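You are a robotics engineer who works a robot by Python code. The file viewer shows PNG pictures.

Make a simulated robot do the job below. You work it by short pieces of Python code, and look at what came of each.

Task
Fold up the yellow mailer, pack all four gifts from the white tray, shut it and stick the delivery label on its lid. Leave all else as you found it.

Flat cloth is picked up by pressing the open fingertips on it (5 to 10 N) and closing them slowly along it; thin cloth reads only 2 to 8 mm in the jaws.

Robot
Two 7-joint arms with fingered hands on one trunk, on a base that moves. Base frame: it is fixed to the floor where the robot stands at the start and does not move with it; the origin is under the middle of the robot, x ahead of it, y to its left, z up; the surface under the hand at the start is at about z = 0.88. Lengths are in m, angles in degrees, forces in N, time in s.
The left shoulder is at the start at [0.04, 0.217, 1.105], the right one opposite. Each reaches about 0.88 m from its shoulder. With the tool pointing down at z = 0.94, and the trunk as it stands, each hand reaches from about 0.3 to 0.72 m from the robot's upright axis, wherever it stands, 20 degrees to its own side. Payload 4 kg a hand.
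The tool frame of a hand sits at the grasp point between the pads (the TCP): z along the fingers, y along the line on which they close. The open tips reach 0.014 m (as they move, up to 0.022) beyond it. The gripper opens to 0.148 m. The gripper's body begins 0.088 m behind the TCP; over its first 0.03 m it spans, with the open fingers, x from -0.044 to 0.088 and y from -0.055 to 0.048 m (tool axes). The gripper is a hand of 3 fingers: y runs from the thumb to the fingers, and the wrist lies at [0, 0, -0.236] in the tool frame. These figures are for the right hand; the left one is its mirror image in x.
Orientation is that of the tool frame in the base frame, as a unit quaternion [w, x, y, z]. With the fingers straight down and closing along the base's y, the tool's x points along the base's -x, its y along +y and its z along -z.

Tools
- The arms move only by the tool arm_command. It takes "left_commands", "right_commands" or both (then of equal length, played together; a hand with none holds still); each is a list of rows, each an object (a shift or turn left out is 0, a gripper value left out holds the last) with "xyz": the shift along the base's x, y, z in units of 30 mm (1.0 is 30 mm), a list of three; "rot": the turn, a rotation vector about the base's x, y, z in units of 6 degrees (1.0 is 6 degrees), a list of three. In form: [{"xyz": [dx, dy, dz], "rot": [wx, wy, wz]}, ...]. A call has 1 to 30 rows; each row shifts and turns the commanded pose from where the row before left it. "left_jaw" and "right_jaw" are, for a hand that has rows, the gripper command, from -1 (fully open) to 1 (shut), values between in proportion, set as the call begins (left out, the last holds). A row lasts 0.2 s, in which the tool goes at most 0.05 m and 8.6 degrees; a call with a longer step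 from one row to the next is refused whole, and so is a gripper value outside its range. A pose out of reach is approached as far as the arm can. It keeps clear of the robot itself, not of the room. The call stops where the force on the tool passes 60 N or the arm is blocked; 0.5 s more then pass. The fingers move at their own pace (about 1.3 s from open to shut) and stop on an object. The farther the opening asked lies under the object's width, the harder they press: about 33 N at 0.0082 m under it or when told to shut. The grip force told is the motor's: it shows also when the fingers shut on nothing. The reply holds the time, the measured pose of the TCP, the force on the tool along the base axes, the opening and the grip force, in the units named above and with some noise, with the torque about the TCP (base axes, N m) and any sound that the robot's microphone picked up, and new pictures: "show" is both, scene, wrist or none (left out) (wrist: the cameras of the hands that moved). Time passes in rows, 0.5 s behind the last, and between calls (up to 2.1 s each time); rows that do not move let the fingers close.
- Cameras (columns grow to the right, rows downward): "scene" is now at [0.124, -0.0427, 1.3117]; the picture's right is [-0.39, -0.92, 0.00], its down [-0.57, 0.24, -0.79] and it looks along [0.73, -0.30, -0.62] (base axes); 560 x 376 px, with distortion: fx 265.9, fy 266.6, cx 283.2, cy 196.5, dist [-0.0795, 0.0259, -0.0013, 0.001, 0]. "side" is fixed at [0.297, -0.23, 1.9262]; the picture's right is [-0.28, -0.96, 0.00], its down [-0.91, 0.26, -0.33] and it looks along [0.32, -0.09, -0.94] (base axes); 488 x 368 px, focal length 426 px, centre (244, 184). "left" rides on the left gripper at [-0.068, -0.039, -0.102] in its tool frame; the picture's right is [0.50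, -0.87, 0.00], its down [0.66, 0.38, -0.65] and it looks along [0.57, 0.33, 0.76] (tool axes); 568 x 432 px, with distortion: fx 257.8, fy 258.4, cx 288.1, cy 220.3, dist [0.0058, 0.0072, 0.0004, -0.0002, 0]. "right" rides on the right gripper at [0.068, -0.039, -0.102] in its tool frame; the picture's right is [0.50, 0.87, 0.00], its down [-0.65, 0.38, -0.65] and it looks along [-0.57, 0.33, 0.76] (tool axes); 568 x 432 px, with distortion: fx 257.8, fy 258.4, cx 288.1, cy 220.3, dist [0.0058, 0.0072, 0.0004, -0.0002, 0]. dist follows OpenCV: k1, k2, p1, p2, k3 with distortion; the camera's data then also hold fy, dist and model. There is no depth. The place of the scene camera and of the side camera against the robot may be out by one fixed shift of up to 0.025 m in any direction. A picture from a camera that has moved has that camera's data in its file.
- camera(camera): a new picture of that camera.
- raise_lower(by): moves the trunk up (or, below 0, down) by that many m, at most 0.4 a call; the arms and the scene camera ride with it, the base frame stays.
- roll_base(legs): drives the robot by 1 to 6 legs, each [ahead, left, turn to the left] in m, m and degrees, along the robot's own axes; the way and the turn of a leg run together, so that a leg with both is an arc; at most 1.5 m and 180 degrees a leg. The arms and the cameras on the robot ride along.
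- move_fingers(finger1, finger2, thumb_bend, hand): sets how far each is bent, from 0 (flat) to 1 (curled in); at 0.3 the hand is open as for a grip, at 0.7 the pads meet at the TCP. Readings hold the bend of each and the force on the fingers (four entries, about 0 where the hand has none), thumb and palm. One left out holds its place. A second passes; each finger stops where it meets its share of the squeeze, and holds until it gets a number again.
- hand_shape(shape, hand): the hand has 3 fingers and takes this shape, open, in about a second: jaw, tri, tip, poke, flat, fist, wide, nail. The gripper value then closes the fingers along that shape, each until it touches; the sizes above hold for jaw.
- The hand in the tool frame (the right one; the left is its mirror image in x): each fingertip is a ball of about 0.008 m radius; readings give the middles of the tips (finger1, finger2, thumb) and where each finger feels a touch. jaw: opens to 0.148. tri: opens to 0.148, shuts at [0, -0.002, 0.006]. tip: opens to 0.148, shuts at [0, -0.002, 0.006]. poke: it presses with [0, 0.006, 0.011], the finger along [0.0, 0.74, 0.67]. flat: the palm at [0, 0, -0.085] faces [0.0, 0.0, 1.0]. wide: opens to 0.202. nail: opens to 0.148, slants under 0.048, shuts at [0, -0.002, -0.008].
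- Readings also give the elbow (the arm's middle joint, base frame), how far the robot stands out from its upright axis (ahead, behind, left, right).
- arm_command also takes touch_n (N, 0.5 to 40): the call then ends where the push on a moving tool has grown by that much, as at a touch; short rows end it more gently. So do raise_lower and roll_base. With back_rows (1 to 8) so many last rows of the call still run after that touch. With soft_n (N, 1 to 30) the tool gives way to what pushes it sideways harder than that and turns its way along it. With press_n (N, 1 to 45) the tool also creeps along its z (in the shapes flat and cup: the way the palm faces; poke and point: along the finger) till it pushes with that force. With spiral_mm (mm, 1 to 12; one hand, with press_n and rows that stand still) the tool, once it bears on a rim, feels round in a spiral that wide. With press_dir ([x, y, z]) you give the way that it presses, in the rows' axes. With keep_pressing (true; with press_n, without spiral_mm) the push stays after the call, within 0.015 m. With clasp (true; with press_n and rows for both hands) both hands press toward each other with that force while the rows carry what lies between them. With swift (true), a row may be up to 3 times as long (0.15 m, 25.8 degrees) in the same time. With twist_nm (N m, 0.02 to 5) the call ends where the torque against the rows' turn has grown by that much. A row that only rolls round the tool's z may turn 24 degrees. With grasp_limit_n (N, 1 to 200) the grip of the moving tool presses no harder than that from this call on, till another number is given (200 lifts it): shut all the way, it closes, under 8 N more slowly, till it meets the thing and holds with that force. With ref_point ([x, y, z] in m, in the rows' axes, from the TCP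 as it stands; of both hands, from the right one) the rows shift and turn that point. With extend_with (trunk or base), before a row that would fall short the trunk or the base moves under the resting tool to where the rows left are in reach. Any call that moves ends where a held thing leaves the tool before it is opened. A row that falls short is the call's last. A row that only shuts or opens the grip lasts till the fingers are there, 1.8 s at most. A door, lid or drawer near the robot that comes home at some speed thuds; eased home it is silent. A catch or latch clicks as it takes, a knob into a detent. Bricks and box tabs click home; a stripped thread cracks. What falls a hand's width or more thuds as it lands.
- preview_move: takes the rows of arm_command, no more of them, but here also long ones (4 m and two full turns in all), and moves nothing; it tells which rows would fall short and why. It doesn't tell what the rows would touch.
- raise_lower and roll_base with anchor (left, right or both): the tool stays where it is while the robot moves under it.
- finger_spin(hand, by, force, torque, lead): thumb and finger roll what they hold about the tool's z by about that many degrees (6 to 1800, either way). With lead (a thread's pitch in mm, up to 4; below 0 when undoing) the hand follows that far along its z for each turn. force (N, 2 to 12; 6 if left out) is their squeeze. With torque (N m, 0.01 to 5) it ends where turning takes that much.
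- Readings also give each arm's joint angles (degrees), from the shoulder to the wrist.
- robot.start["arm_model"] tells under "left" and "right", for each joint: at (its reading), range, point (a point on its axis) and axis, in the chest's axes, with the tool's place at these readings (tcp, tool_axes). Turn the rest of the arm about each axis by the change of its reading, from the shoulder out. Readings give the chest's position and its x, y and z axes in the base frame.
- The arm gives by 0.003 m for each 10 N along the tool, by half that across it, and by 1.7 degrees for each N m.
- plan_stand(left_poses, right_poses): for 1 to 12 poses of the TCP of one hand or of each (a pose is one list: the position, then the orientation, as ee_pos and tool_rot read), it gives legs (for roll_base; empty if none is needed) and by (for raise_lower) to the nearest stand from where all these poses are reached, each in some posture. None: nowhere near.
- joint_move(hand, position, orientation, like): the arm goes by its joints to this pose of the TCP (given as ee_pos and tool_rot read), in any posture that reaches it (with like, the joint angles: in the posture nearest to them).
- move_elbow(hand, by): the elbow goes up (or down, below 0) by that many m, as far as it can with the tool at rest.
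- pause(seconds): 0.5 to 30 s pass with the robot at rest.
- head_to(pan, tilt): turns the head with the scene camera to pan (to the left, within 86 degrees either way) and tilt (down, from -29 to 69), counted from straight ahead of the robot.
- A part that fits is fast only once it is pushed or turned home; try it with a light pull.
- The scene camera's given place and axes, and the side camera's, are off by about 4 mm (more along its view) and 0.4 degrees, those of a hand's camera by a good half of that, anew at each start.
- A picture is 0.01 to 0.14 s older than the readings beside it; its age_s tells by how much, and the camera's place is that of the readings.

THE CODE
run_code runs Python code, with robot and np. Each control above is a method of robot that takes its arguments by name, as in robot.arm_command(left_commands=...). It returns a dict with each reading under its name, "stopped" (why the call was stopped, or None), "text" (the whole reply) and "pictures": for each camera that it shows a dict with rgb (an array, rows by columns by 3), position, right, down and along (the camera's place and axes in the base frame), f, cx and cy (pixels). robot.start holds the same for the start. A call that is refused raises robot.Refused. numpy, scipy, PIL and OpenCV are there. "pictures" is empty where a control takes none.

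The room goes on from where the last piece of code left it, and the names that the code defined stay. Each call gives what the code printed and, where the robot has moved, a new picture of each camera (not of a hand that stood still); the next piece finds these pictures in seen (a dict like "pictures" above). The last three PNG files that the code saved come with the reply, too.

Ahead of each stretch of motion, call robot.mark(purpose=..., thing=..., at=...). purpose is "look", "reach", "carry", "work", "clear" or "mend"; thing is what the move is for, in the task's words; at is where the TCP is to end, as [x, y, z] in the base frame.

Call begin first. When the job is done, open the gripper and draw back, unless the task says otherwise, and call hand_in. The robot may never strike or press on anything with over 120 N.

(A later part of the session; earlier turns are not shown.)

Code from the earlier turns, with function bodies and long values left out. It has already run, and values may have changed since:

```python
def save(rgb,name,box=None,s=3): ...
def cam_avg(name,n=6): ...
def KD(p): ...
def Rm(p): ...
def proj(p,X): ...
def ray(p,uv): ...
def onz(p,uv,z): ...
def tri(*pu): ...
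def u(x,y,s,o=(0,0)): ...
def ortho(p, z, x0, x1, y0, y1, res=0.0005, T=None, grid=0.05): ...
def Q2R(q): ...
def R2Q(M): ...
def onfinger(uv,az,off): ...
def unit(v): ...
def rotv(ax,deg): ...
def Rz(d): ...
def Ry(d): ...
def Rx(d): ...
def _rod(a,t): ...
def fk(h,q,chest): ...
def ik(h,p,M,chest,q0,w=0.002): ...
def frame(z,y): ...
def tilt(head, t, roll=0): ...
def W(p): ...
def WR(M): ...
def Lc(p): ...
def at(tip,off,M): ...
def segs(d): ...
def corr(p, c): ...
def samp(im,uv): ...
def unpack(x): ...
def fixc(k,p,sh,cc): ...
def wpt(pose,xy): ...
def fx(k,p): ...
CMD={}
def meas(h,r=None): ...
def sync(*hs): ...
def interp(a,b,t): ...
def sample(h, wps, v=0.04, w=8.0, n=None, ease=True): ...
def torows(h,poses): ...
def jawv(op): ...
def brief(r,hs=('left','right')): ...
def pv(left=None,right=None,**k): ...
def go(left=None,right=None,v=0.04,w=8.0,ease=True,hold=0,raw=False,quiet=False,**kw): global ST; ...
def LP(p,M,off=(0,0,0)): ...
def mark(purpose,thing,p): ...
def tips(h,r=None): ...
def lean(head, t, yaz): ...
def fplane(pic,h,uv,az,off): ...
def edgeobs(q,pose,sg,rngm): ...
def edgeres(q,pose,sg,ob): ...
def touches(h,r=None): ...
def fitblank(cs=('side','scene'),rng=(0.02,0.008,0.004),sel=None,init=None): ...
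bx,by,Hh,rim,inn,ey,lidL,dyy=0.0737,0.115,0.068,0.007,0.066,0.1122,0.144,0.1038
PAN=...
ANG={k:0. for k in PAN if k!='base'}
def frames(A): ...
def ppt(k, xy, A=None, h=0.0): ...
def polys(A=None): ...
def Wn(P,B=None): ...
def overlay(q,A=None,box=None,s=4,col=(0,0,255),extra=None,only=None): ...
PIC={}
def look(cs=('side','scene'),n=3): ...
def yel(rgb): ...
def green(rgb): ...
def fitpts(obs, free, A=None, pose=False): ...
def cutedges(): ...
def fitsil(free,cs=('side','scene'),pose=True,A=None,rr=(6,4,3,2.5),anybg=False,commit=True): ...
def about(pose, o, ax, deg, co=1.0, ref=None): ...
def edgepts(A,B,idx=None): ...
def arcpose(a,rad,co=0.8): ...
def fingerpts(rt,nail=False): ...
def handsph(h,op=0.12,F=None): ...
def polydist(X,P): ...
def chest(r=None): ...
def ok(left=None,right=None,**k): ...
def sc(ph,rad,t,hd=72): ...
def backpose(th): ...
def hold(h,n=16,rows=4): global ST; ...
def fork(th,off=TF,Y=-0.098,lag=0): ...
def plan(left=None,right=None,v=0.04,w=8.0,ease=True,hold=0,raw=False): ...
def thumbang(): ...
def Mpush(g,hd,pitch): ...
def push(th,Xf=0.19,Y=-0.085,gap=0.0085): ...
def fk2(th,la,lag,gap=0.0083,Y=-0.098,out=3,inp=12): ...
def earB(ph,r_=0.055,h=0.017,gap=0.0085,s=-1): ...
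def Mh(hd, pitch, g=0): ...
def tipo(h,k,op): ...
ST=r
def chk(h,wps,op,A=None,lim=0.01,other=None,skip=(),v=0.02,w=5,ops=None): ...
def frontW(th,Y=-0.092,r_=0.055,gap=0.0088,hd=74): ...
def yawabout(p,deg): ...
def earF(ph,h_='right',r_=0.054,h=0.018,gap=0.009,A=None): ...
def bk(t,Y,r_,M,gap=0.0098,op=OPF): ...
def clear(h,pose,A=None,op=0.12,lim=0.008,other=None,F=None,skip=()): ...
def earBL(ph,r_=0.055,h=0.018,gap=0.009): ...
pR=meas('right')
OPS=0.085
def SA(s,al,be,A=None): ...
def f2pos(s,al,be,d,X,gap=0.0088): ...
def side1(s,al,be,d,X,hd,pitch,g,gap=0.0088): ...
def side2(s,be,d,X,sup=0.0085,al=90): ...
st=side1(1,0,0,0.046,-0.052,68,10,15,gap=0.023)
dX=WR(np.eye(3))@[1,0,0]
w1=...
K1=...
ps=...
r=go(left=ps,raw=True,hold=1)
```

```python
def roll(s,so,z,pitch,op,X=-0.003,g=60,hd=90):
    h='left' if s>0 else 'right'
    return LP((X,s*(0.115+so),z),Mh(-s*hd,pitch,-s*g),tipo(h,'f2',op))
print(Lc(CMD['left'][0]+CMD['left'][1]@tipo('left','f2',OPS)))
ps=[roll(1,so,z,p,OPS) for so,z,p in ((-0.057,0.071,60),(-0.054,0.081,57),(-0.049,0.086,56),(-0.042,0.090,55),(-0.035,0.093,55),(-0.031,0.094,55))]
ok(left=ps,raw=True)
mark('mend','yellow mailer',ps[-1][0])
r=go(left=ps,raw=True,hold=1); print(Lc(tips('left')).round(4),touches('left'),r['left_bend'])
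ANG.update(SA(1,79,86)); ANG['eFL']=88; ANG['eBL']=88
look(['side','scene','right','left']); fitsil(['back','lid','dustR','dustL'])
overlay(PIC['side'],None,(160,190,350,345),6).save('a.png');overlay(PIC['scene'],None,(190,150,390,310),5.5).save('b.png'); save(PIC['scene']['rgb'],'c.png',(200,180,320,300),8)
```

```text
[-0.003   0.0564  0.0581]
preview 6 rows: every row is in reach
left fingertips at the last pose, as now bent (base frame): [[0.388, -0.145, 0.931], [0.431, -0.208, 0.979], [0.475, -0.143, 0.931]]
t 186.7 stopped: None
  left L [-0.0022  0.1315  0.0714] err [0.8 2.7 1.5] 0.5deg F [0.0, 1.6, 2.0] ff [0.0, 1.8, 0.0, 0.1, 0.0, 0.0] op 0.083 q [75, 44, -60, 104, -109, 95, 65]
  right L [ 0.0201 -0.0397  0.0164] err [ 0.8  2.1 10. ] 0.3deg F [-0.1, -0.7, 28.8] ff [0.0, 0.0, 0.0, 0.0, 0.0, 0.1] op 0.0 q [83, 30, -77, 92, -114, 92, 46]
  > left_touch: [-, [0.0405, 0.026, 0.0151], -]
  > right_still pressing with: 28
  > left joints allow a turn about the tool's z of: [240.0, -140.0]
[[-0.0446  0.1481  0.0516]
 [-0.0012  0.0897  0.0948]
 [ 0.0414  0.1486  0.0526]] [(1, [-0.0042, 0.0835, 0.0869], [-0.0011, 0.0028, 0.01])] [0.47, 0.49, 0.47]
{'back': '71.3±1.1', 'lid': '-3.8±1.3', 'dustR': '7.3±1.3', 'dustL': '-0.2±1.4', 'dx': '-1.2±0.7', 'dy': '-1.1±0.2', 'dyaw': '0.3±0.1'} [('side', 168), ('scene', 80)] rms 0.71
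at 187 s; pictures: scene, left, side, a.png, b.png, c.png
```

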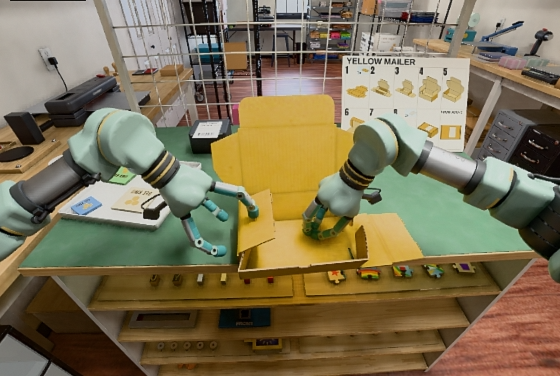

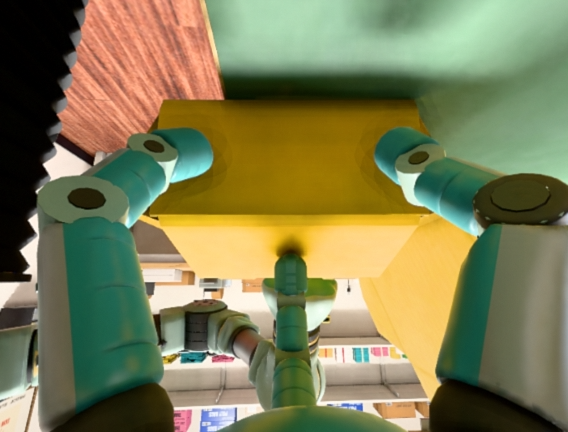

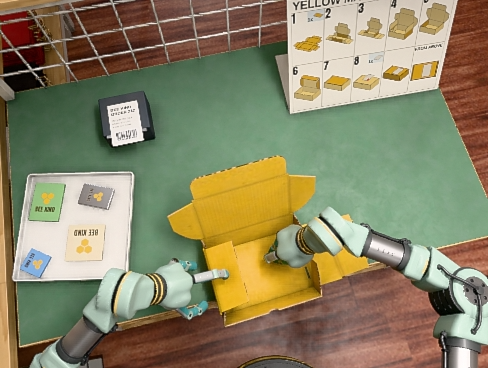

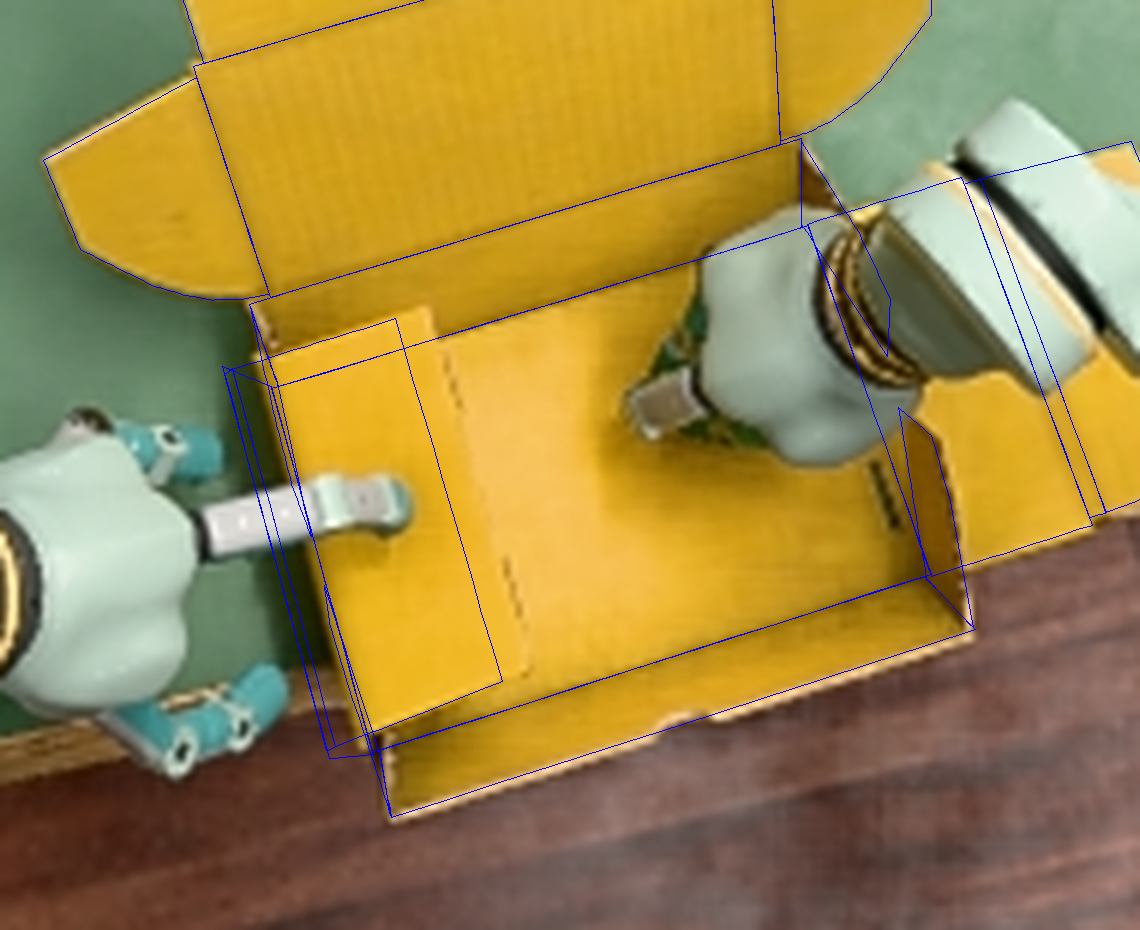

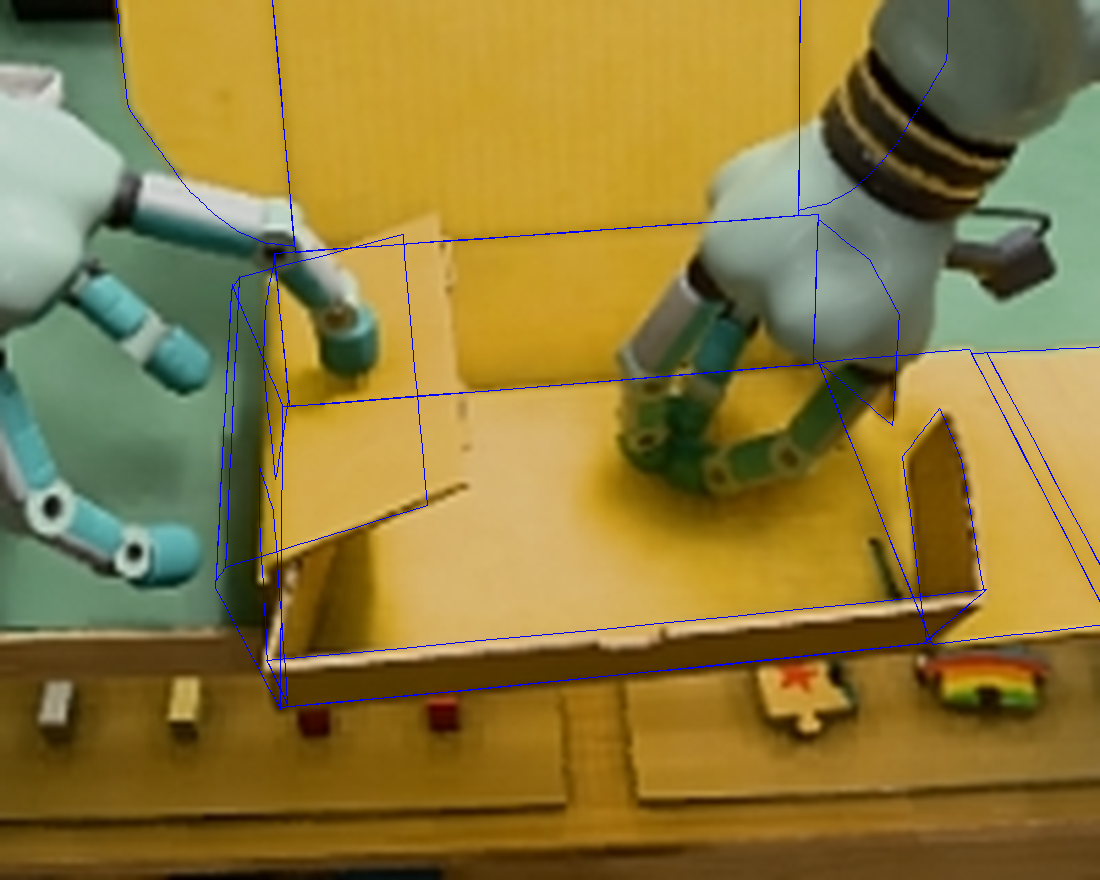

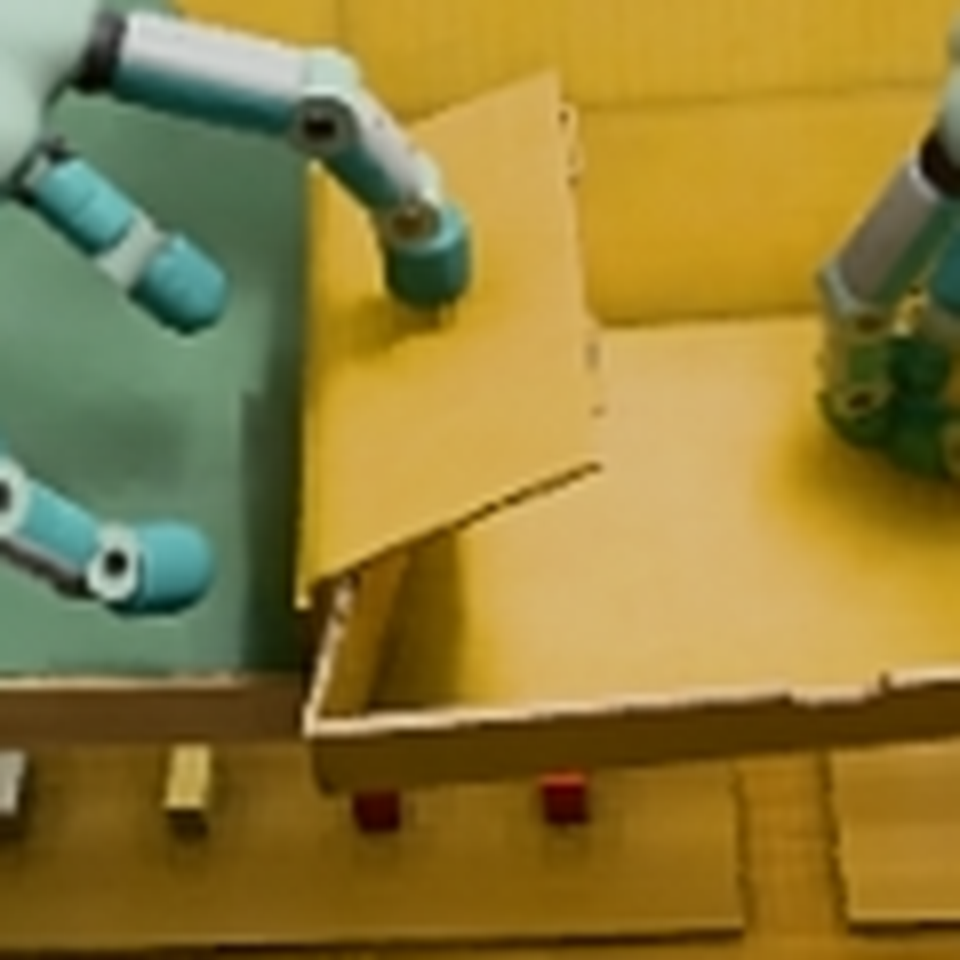

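```python
ANG.update(SA(1,89,68)); ANG.update(front=65.5,eFL=103,eBL=100)
def pairpose(op,X,Y,z,pitch=10,hd=90,g=60):
    off=(tipo('right','f1',op)+tipo('right','th',op))/2
    return LP((X,Y,z),Mh(hd,pitch,g),off)
def eartop(th,k='eFR',r_=0.035,up=0.008,A=None):
    A=dict(A or ANG); A['front' if k[1]=='F' else 'back']=th; sx=-1 if k[1]=='F' else 1
    return ppt(k,(sx*(bx+0.0637+up),-(ey+r_)),A)
print(PAN['eBR'][3])
for a,b in ((65.5,71),(73,77),(80,82),(87,88)):
    f,g_=eartop(a),eartop(b,'eBR'); print(a,b,f.round(4),g_.round(4),'op %.4f'%(2*((g_[0]-f[0])/2/0.866-0.008)))
pL=meas('left')
for op,X,z,a,b in ((0.136,-0.003,0.088,65.5,71),(0.136,-0.003,0.079,65.5,71),(0.105,-0.002,0.076,77,80),(0.079,0,0.072,87,88)):
    p=pairpose(op,X,-0.108,z); q,e,an=ik('right',*p,chest(),ST['right_joint angles']); P=fk('right',q,chest())[2]
    print(q.round().astype(int).tolist(),round(e*1000),clear('right',p,dict(ANG,front=a,back=b),op,0.015,(pL,OPS)),Lc(P[3]).round(2),Lc(P[5]).round(2))
w1=[(CMD['right'][0]+[0,0,0.04],CMD['right'][1]),LP((0.008,-0.055,0.10),Mh(84,52,72)),LP((-0.003,-0.095,0.14),Mh(88,32,63))]
chk('right',w1,0.0,lim=0.012)
pv(right=w1+[pairpose(0.136,-0.003,-0.108,0.09)],v=0.03,w=8)
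```

```text
[(0.0768, -0.1122), (0.0768, -0.1817), (0.1235, -0.1817), (0.1365, -0.1575), (0.1395, -0.1122)]
65.5 71 [-0.0718 -0.1159  0.0809] [ 0.0644 -0.1177  0.0802] op 0.1412
73 77 [-0.0614 -0.1159  0.0799] [ 0.0561 -0.1177  0.0788] op 0.1197
80 82 [-0.0519 -0.1159  0.0779] [ 0.0494 -0.1177  0.077 ] op 0.1010
87 88 [-0.0427 -0.1159  0.0746] [ 0.0417 -0.1177  0.0741] op 0.0814
[57, 40, -41, 81, -73, 92, 26] 0 {'f1d-eFR': 6, 'f1T-eFR': 8, 'thd-eBR': 8, 'thT-eBR': 10} [-0.26 -0.4   0.09] [-0.   -0.34  0.17]
[56, 40, -41, 80, -73, 91, 25] 0 {'f1m-eFR': 12, 'f1d-eFR': -2, 'f1T-eFR': 1, 'thm-eBR': 11, 'thd-eBR': 0, 'thT-eBR': 3} [-0.27 -0.4   0.09] [-0.   -0.34  0.16]
[56, 40, -42, 79, -73, 92, 23] 0 {'f1m-eFR': 11, 'f1d-eFR': -2, 'f1T-eFR': 1, 'thm-eBR': 10, 'thd-eBR': -1, 'thT-eBR': 3} [-0.27 -0.4   0.08] [-0.   -0.34  0.15]
[55, 40, -42, 78, -73, 92, 21] 0 {'f1m-eFR': 10, 'f1d-eFR': -3, 'f1T-eFR': 1, 'thm-eBR': 9, 'thd-eBR': -2, 'thT-eBR': 3, 'cam-innR': 11, 'cam-table': 13} [-0.27 -0.39  0.08] [-0.   -0.34  0.14]
right 10 steps; near: {'f1d-base': (9, 0), 'f1T-base': (7, 0), 'thd-base': (12, 0), 'thT-base': (9, 0), 'f1d-table': (11, 0), 'f1T-table': (9, 0), 'thT-table': (11, 0)}
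preview 10 rows: every row is in reach
right fingertips at the last pose, as now bent (base frame): [[0.424, -0.395, 1.001], [0.43, -0.393, 1.009], [0.433, -0.396, 1.001]]
at 187 s; pictures: scene, side
```

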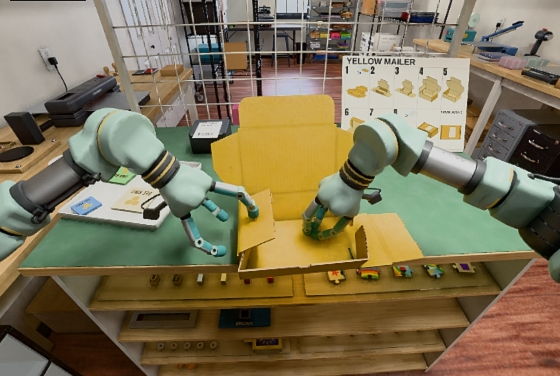

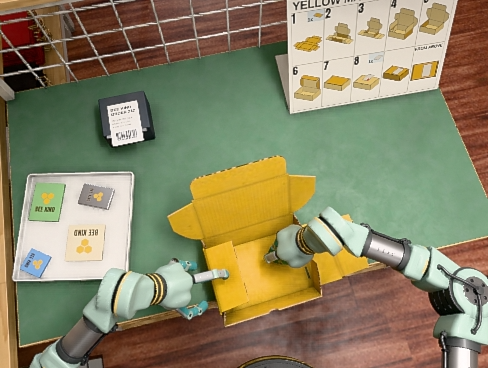

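```python
ok(right=w1,v=0.03,w=8)
mark('reach','yellow mailer',w1[-1][0])
r=go(right=w1,v=0.03,w=8); print(CMD['right'][0]-meas('right')[0]); sync('right')
w2=[pairpose(0.138,-0.003,-0.108,0.115,pitch=17),pairpose(0.138,-0.003,-0.107,0.089)]
chk('right',w2,0.138,lim=0.012)
ok(right=w2,v=0.015,w=6)
mark('reach','yellow mailer',w2[-1][0])
r=go(right=w2,v=0.015,w=6,right_jaw=jawv(0.138),hold=1); print(Lc(tips('right')).round(4))
look(['side','scene','right','left']); fitsil(['back','lid','dustR','dustL'])
overlay(PIC['side'],None,(160,190,400,345),5).save('a.png');overlay(PIC['scene'],None,(210,150,450,310),5).save('b.png'); overlay(PIC['right'],None,None,2,only=('eFR','eBR','base','outR','back','front')).save('c.png')
```

```text
preview 7 rows: every row is in reach
right fingertips at the last pose, as now bent (base frame): [[0.424, -0.384, 1.011], [0.43, -0.379, 1.018], [0.433, -0.385, 1.012]]
t 189.9 stopped: None
  left L [0.0014 0.1293 0.0704] err [ 2.4 -0.6  0.5] 0.4deg F [1.0, 1.1, 2.0] ff [0.0, 2.5, 0.1, 0.0, 0.0, 0.1] op 0.0849 q [75, 44, -60, 105, -109, 95, 66]
  right L [-0.0058 -0.0964  0.1336] err [-2.8 -1.5 -6.4] 1.3deg F [0.1, 0.2, 0.1] ff [0.0, 0.1, 0.0, 0.0, 0.0, 0.0] op 0.0 q [74, 43, -55, 89, -84, 92, 39]
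  > left_touch: [-, [0.0443, 0.027, 0.0147], -]
  > right joints allow a turn about the tool's z of: [130.0, -210.0]
[0.0028 0.0015 0.0064]
right 5 steps; near: {'f1d-eFR': (8, 4), 'f1T-eFR': (9, 4), 'thd-eBR': (10, 4), 'thT-eBR': (11, 4)}
preview 6 rows: every row is in reach
right fingertips at the last pose, as now bent (base frame): [[0.428, -0.392, 1.007], [0.433, -0.39, 1.015], [0.437, -0.392, 1.006]]
t 191.7 stopped: None
  left L [0.0014 0.129  0.0701] err [ 2.4 -0.9  0.2] 0.4deg F [0.5, -0.2, 2.9] ff [0.0, 2.0, 0.0, 0.1, 0.0, 0.0] op 0.0844 q [75, 44, -60, 105, -109, 95, 66]
  right L [-0.002  -0.1062  0.1288] err [1.  0.  0.8] 0.3deg F [0.6, -0.3, 0.3] ff [0.0, 0.0, 0.0, 0.0, 0.0, 0.0] op 0.137 q [59, 42, -45, 83, -69, 87, 27]
  > left_touch: [-, [0.0433, 0.0258, 0.0134], -]
  > right joints allow a turn about the tool's z of: [200.0, -200.0]
[[-0.068  -0.1069  0.0903]
 [-0.0011 -0.0871  0.2039]
 [ 0.0651 -0.1069  0.09  ]]
{'back': '71.2±1.1', 'lid': '-3.7±1.3', 'dustR': '8.0±1.3', 'dustL': '-2.0±1.5', 'dx': '-0.7±0.8', 'dy': '-1.6±0.2', 'dyaw': '0.2±0.1'} [('side', 160), ('scene', 115)] rms 0.67
at 192 s; pictures: scene, right, side, a.png, b.png, c.png
```

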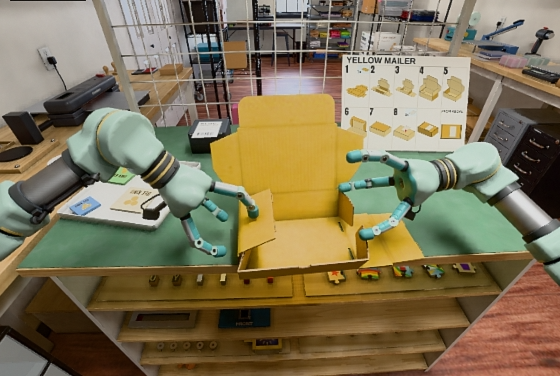

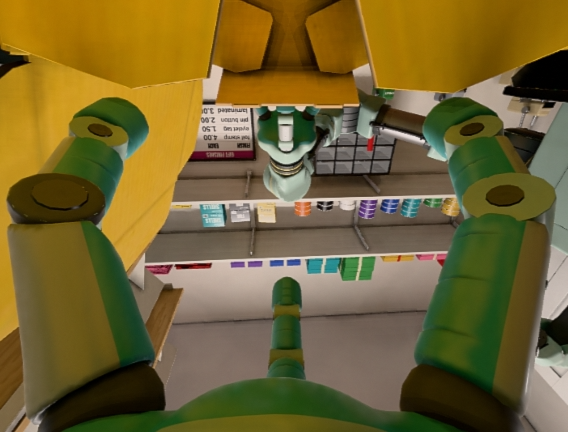

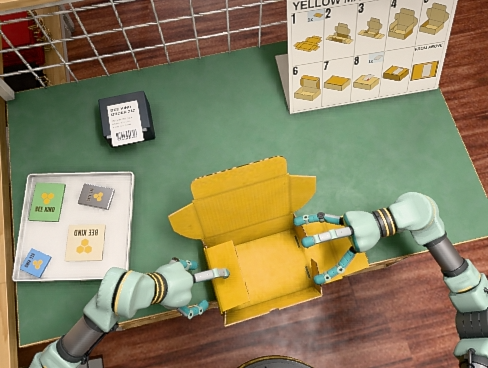

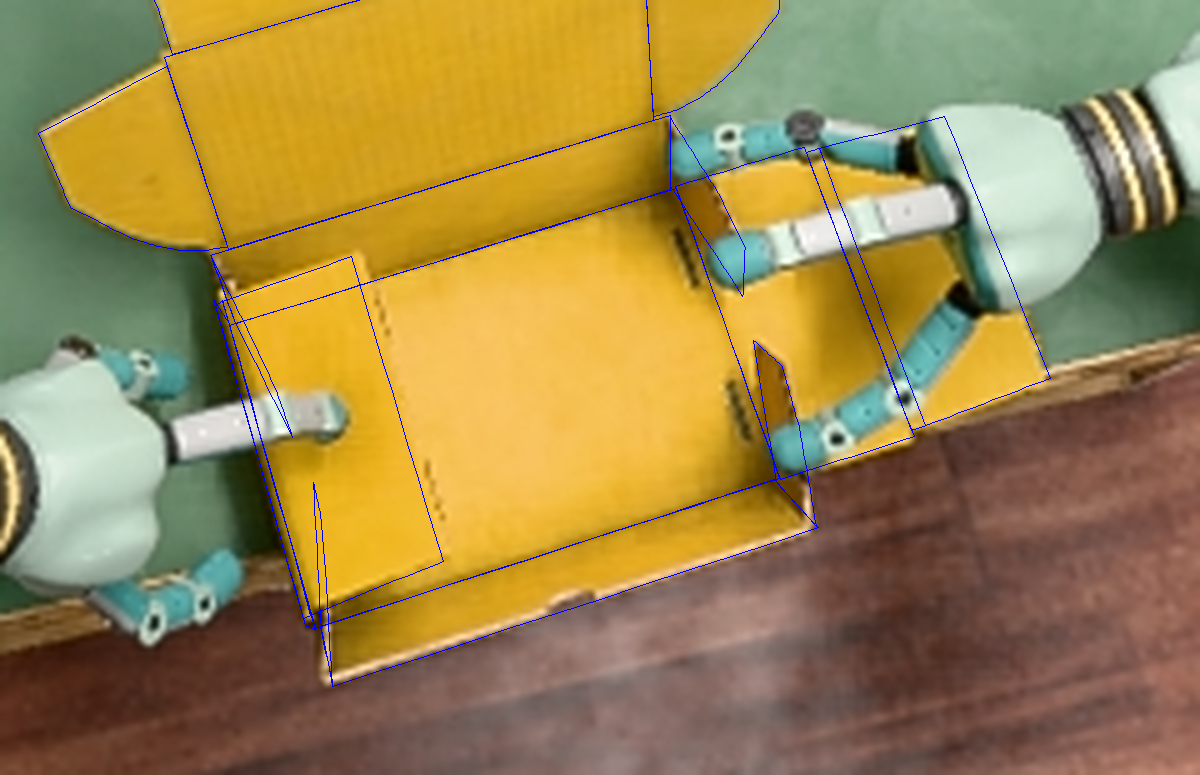

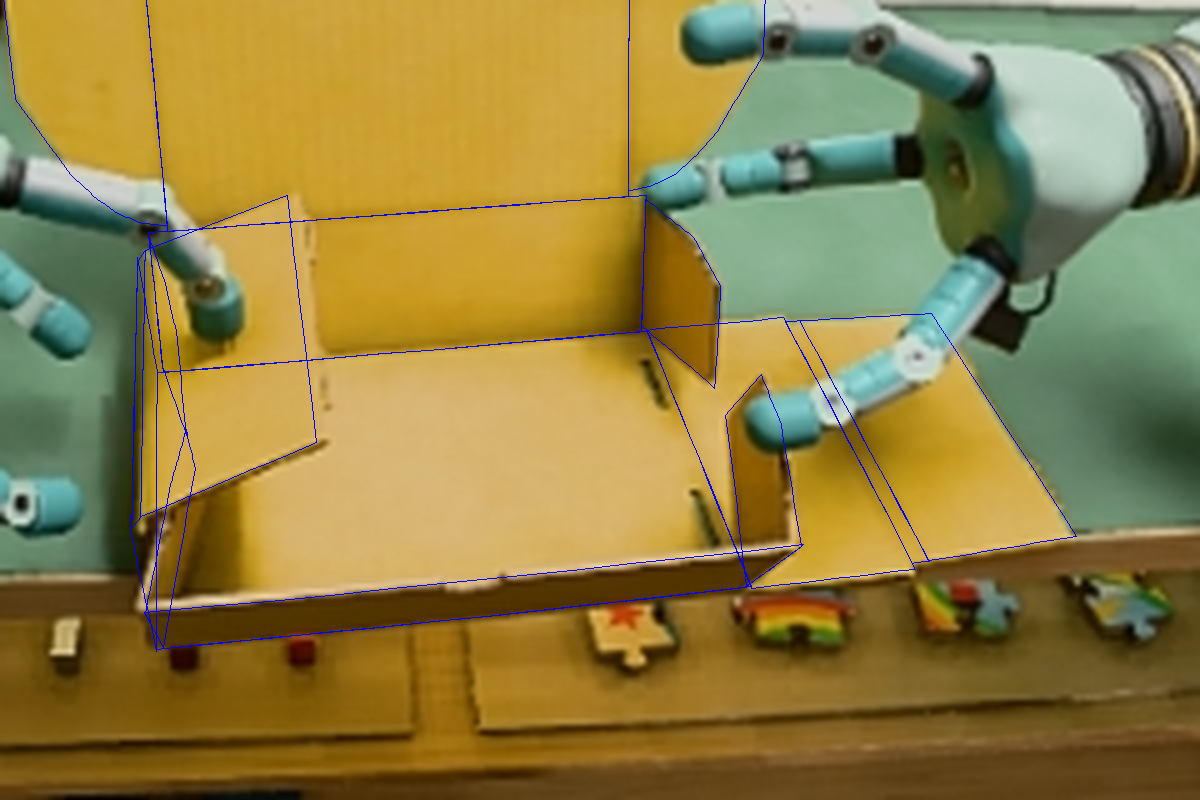

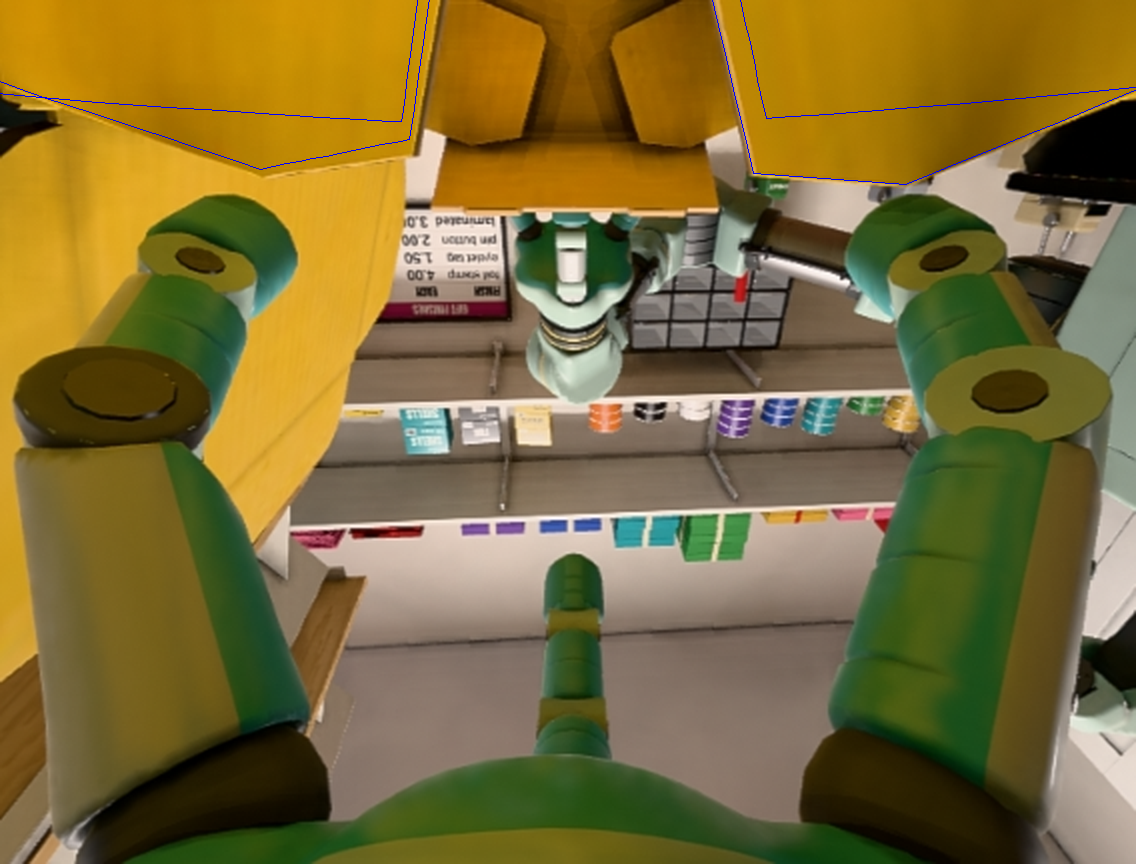

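```python
mark('work','yellow mailer',pairpose(0.08,0,-0.104,0.073)[0])
ps=[pairpose(0.138,-0.0035,-0.1045,z) for z in (0.083,0.077,0.072,0.069)]
ok(right=ps,raw=True)
r=go(right=ps,raw=True); print(Lc(tips('right')).round(4),touches('right'))
look(['right'],2); overlay(PIC['right'],None,None,2,only=('eFR','eBR')).save('c.png')
```

```text
preview 4 rows: every row is in reach
right fingertips at the last pose, as now bent (base frame): [[0.366, -0.397, 0.951], [0.432, -0.377, 1.065], [0.499, -0.396, 0.951]]
t 193.1 stopped: None
  left L [0.0024 0.1309 0.0702] err [ 2.1 -0.6  0.3] 0.5deg F [0.0, 1.1, 2.6] ff [0.0, 2.0, 0.0, 0.1, 0.1, 0.0] op 0.0846 q [75, 44, -60, 105, -109, 95, 66]
  right L [-0.0037 -0.1027  0.1147] err [-0.2  1.1  6.7] 0.5deg F [-0.2, -0.8, 10.7] ff [4.3, 0.1, 0.1, 0.0, 5.2, 0.0] op 0.1364 q [57, 42, -45, 83, -69, 87, 25]
  > left_touch: [-, [0.0442, 0.0259, 0.015], -]
  > right_touch: [[0.0677, 0.0352, -0.001], -, [0.0064, -0.0762, -0.0017]]
  > right joints allow a turn about the tool's z of: [200.0, -190.0]
[[-0.07   -0.1017  0.0795]
 [-0.0026 -0.0838  0.1899]
 [ 0.0606 -0.1038  0.0781]] [(0, [-0.068, -0.1102, 0.0742], [0.0047, -0.0051, -0.0075]), (2, [0.0592, -0.112, 0.0721], [0.007, -0.0024, -0.0071])]
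at 193 s; pictures: scene, right, side, c.png
```

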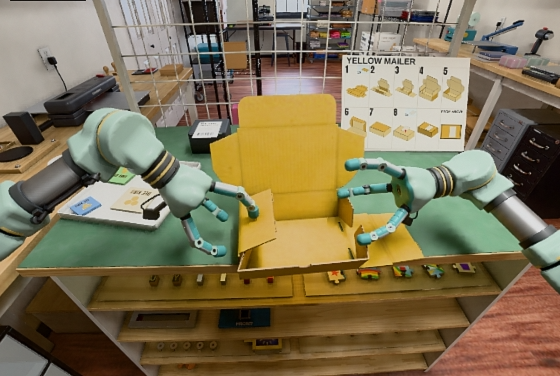

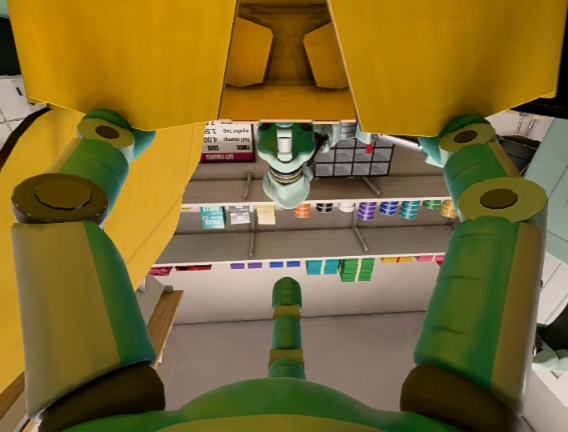

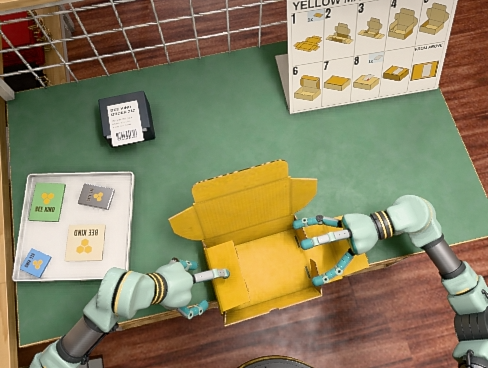

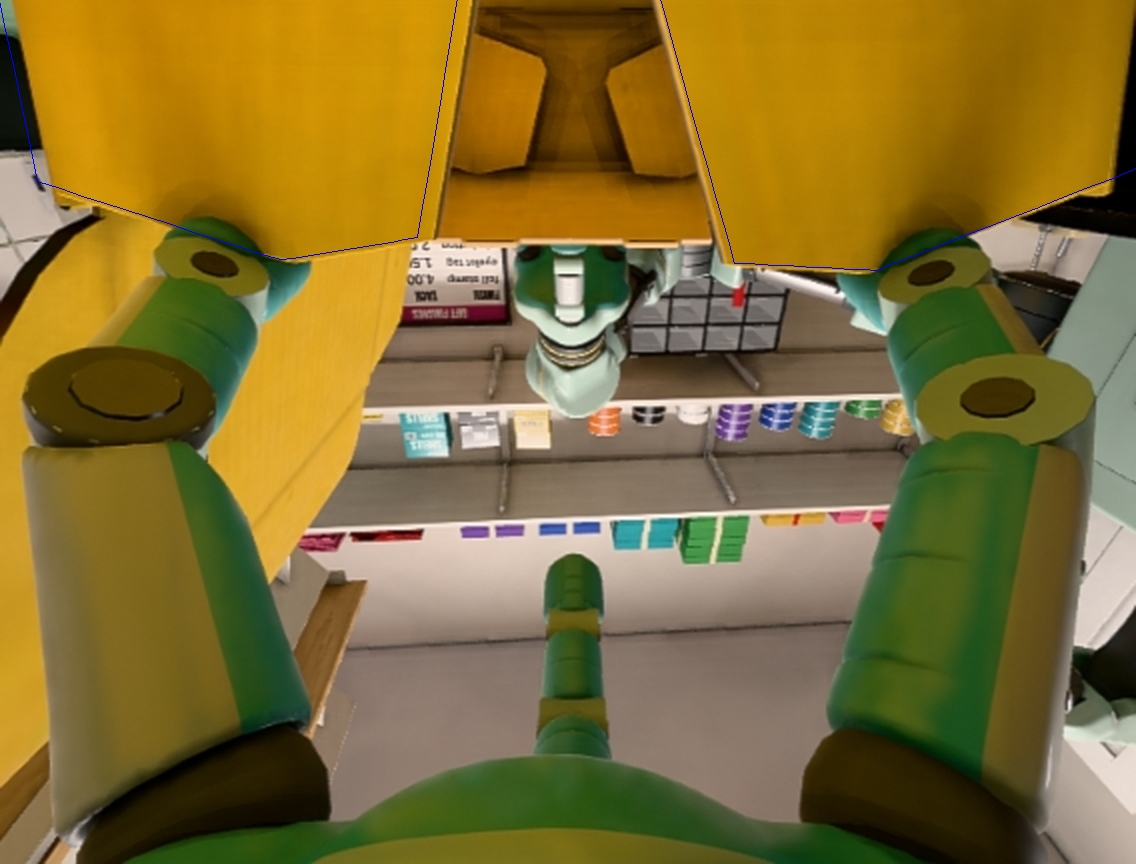

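```python
def walls_from_cam():
    pass
for op,X,z in ((0.119,-0.003,0.0665),(0.100,-0.002,0.0645),(0.083,-0.001,0.062)):
    p=pairpose(op,X,-0.1045,z); r=go(right=[p,p],raw=True,right_jaw=jawv(op),quiet=True); ff=r['right_finger forces']
    print(op,r['right_ft_force'],ff,r['left_finger forces'][1],Lc(tips('right'))[[0,2]].round(4).tolist(),touches('right'))
    if min(ff[0],ff[4])<1.5: break
ANG.update(front=86,back=87,eFL=88,eBL=88)
look(['side','scene','right','left']); fitsil(['back','lid','dustR','dustL'])
overlay(PIC['side'],None,(160,190,400,345),5).save('a.png');overlay(PIC['scene'],None,(210,150,450,310),5).save('b.png'); overlay(PIC['right'],None,None,2,only=('eFR','eBR','eFL','eBL','innL')).save('c.png')
```

```text
0.119 [-0.2, -0.3, -0.4] [0.0, 0.1, 0.0, 0.0, 0.1, 0.1] 2.0 [[-0.0389, -0.1017, 0.0829], [0.0389, -0.1022, 0.0772]] []
{'back': '85.1±1.0', 'lid': '-4.6±1.2', 'dustR': '5.3±1.1', 'dustL': '-0.1±1.2', 'dx': '1.7±0.9', 'dy': '1.3±0.2', 'dyaw': '-0.7±0.1'} [('side', 169), ('scene', 130)] rms 0.64
at 195 s; pictures: scene, right, side, a.png, b.png, c.png
```

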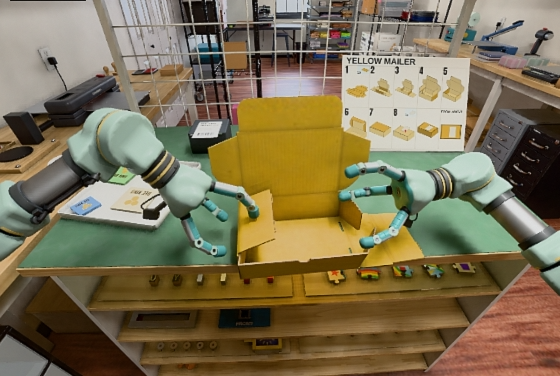

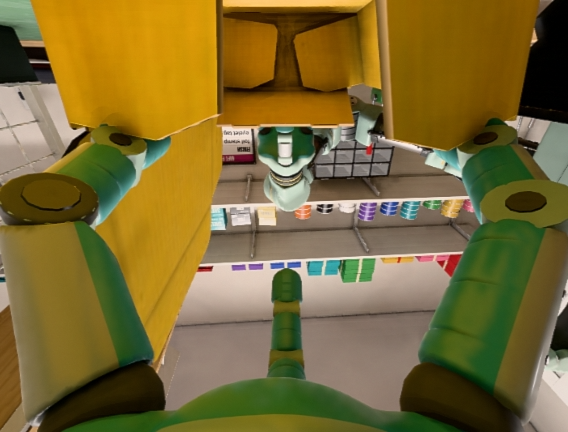

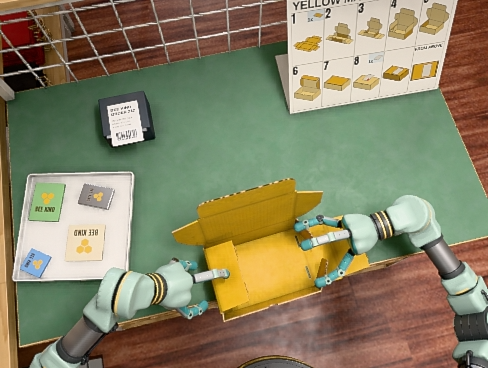

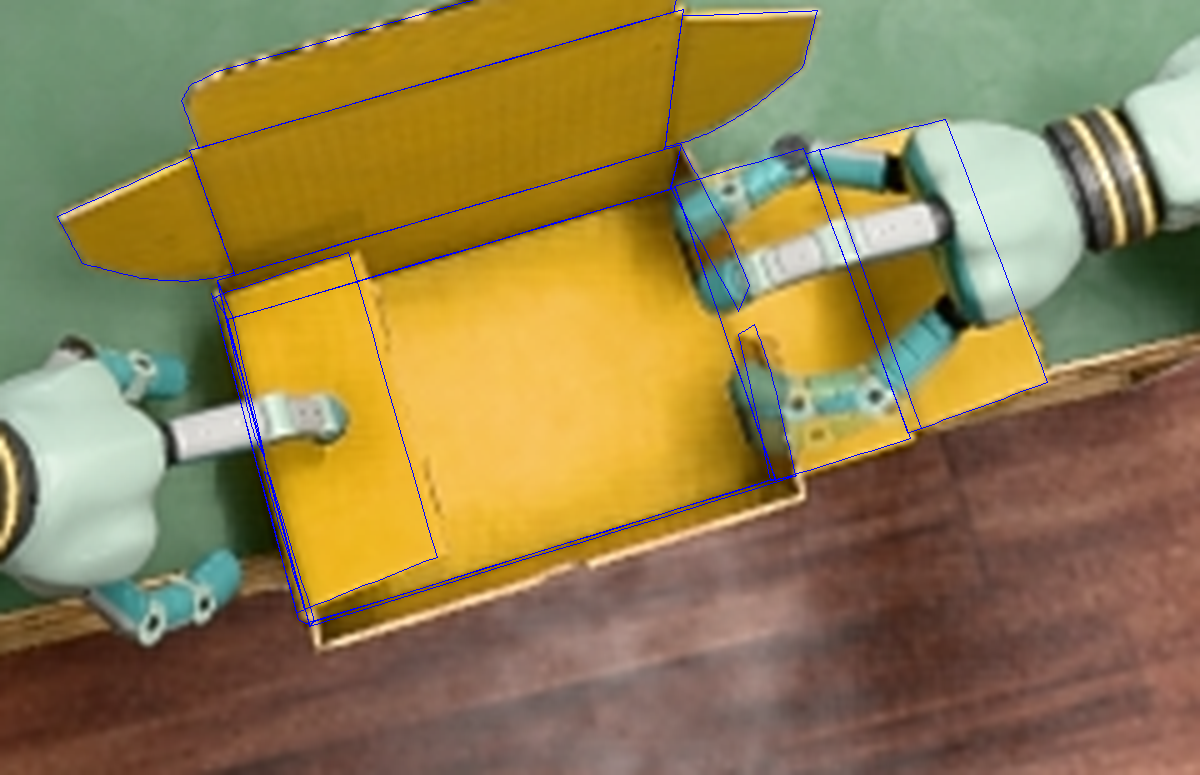

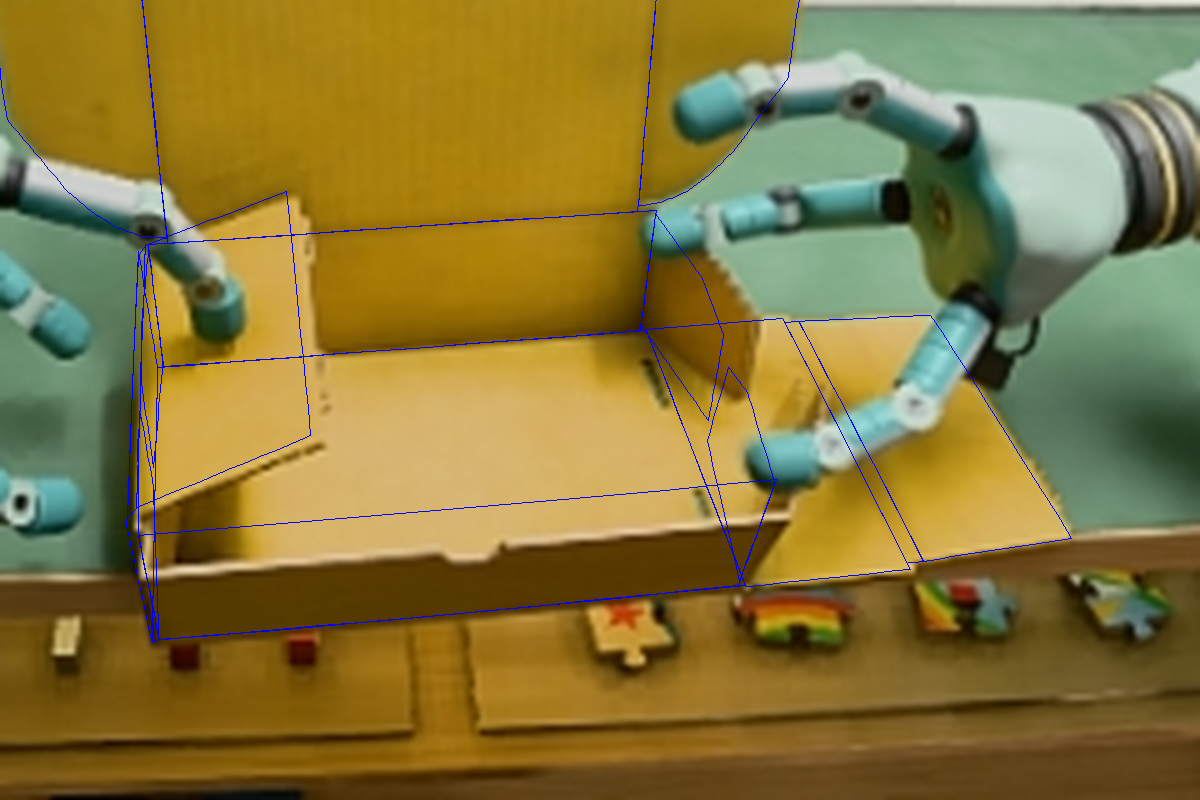

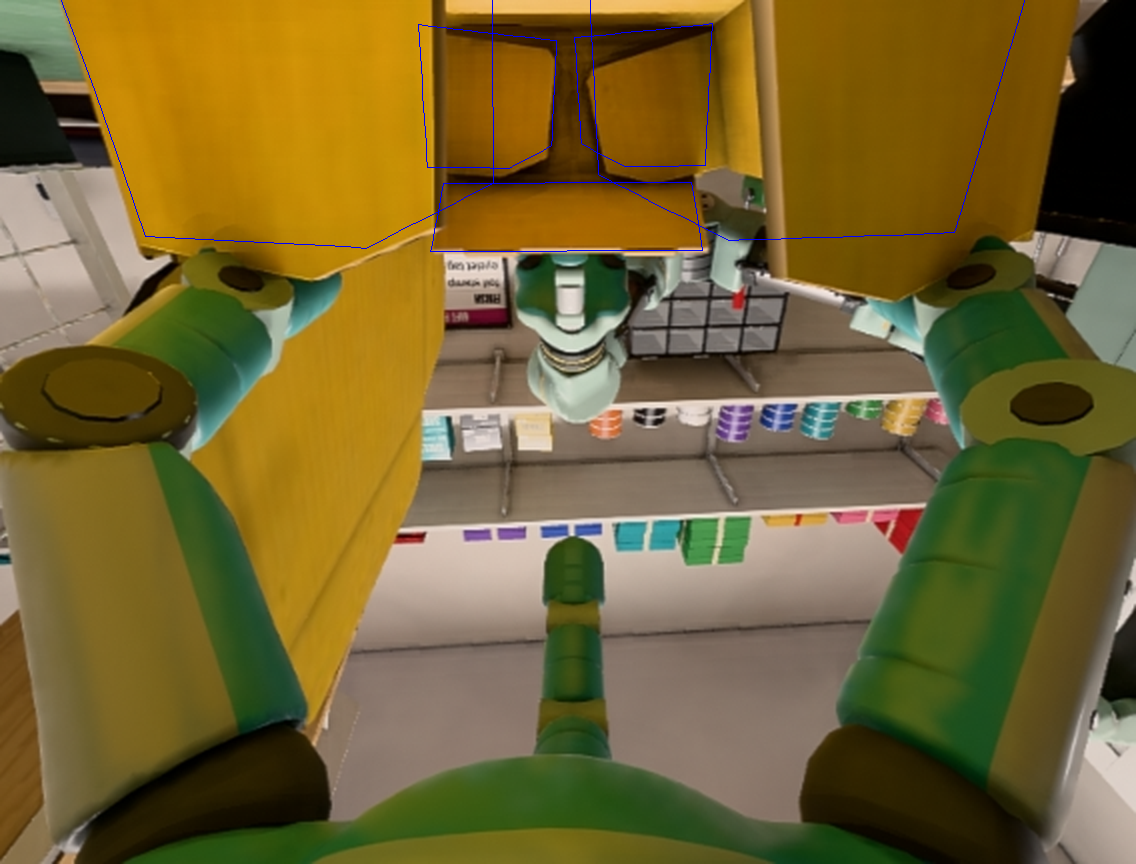

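```python
r=robot.camera('right'); print(list(r.keys())); print(r['text'][:1500])
look(['side','scene','right','left'],2); fitsil(['back','lid','dustR','dustL'])
overlay(PIC['side'],None,(160,190,400,345),5).save('a.png');overlay(PIC['scene'],None,(210,150,450,310),5).save('b.png'); overlay(PIC['right'],None,None,2,only=('eFR','eBR','eFL','eBL','innL')).save('c.png')
```

```text
Traceback (most recent call last):
  File "code99", line 2, in <module>
    r=robot.camera('right'); print(list(r.keys())); print(r['text'][:1500])
TypeError: Robot.__getattr__.<locals>.call() takes 0 positional arguments but 1 was given
at 195 s; pictures: none, as the robot has not moved
```

```python
r=robot.camera(camera='right'); print(list(r.keys())); print(r['text'][:1500])
look(['side','scene','right','left'],2); fitsil(['back','lid','dustR','dustL'])
overlay(PIC['side'],None,(160,190,400,345),5).save('a.png');overlay(PIC['scene'],None,(210,150,450,310),5).save('b.png'); overlay(PIC['right'],None,None,2,only=('eFR','eBR','eFL','eBL','innL')).save('c.png')
```

```text
['stopped', 'text', 'taken', 'pictures']
taken
{'back': '83.5±1.1', 'lid': '-3.6±1.3', 'dustR': '5.6±1.1', 'dustL': '-0.2±1.2', 'dx': '-0.9±1.0', 'dy': '-0.0±0.2', 'dyaw': '0.0±0.1'} [('side', 170), ('scene', 129)] rms 0.64
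at 195 s; pictures: a.png, b.png, c.png
```

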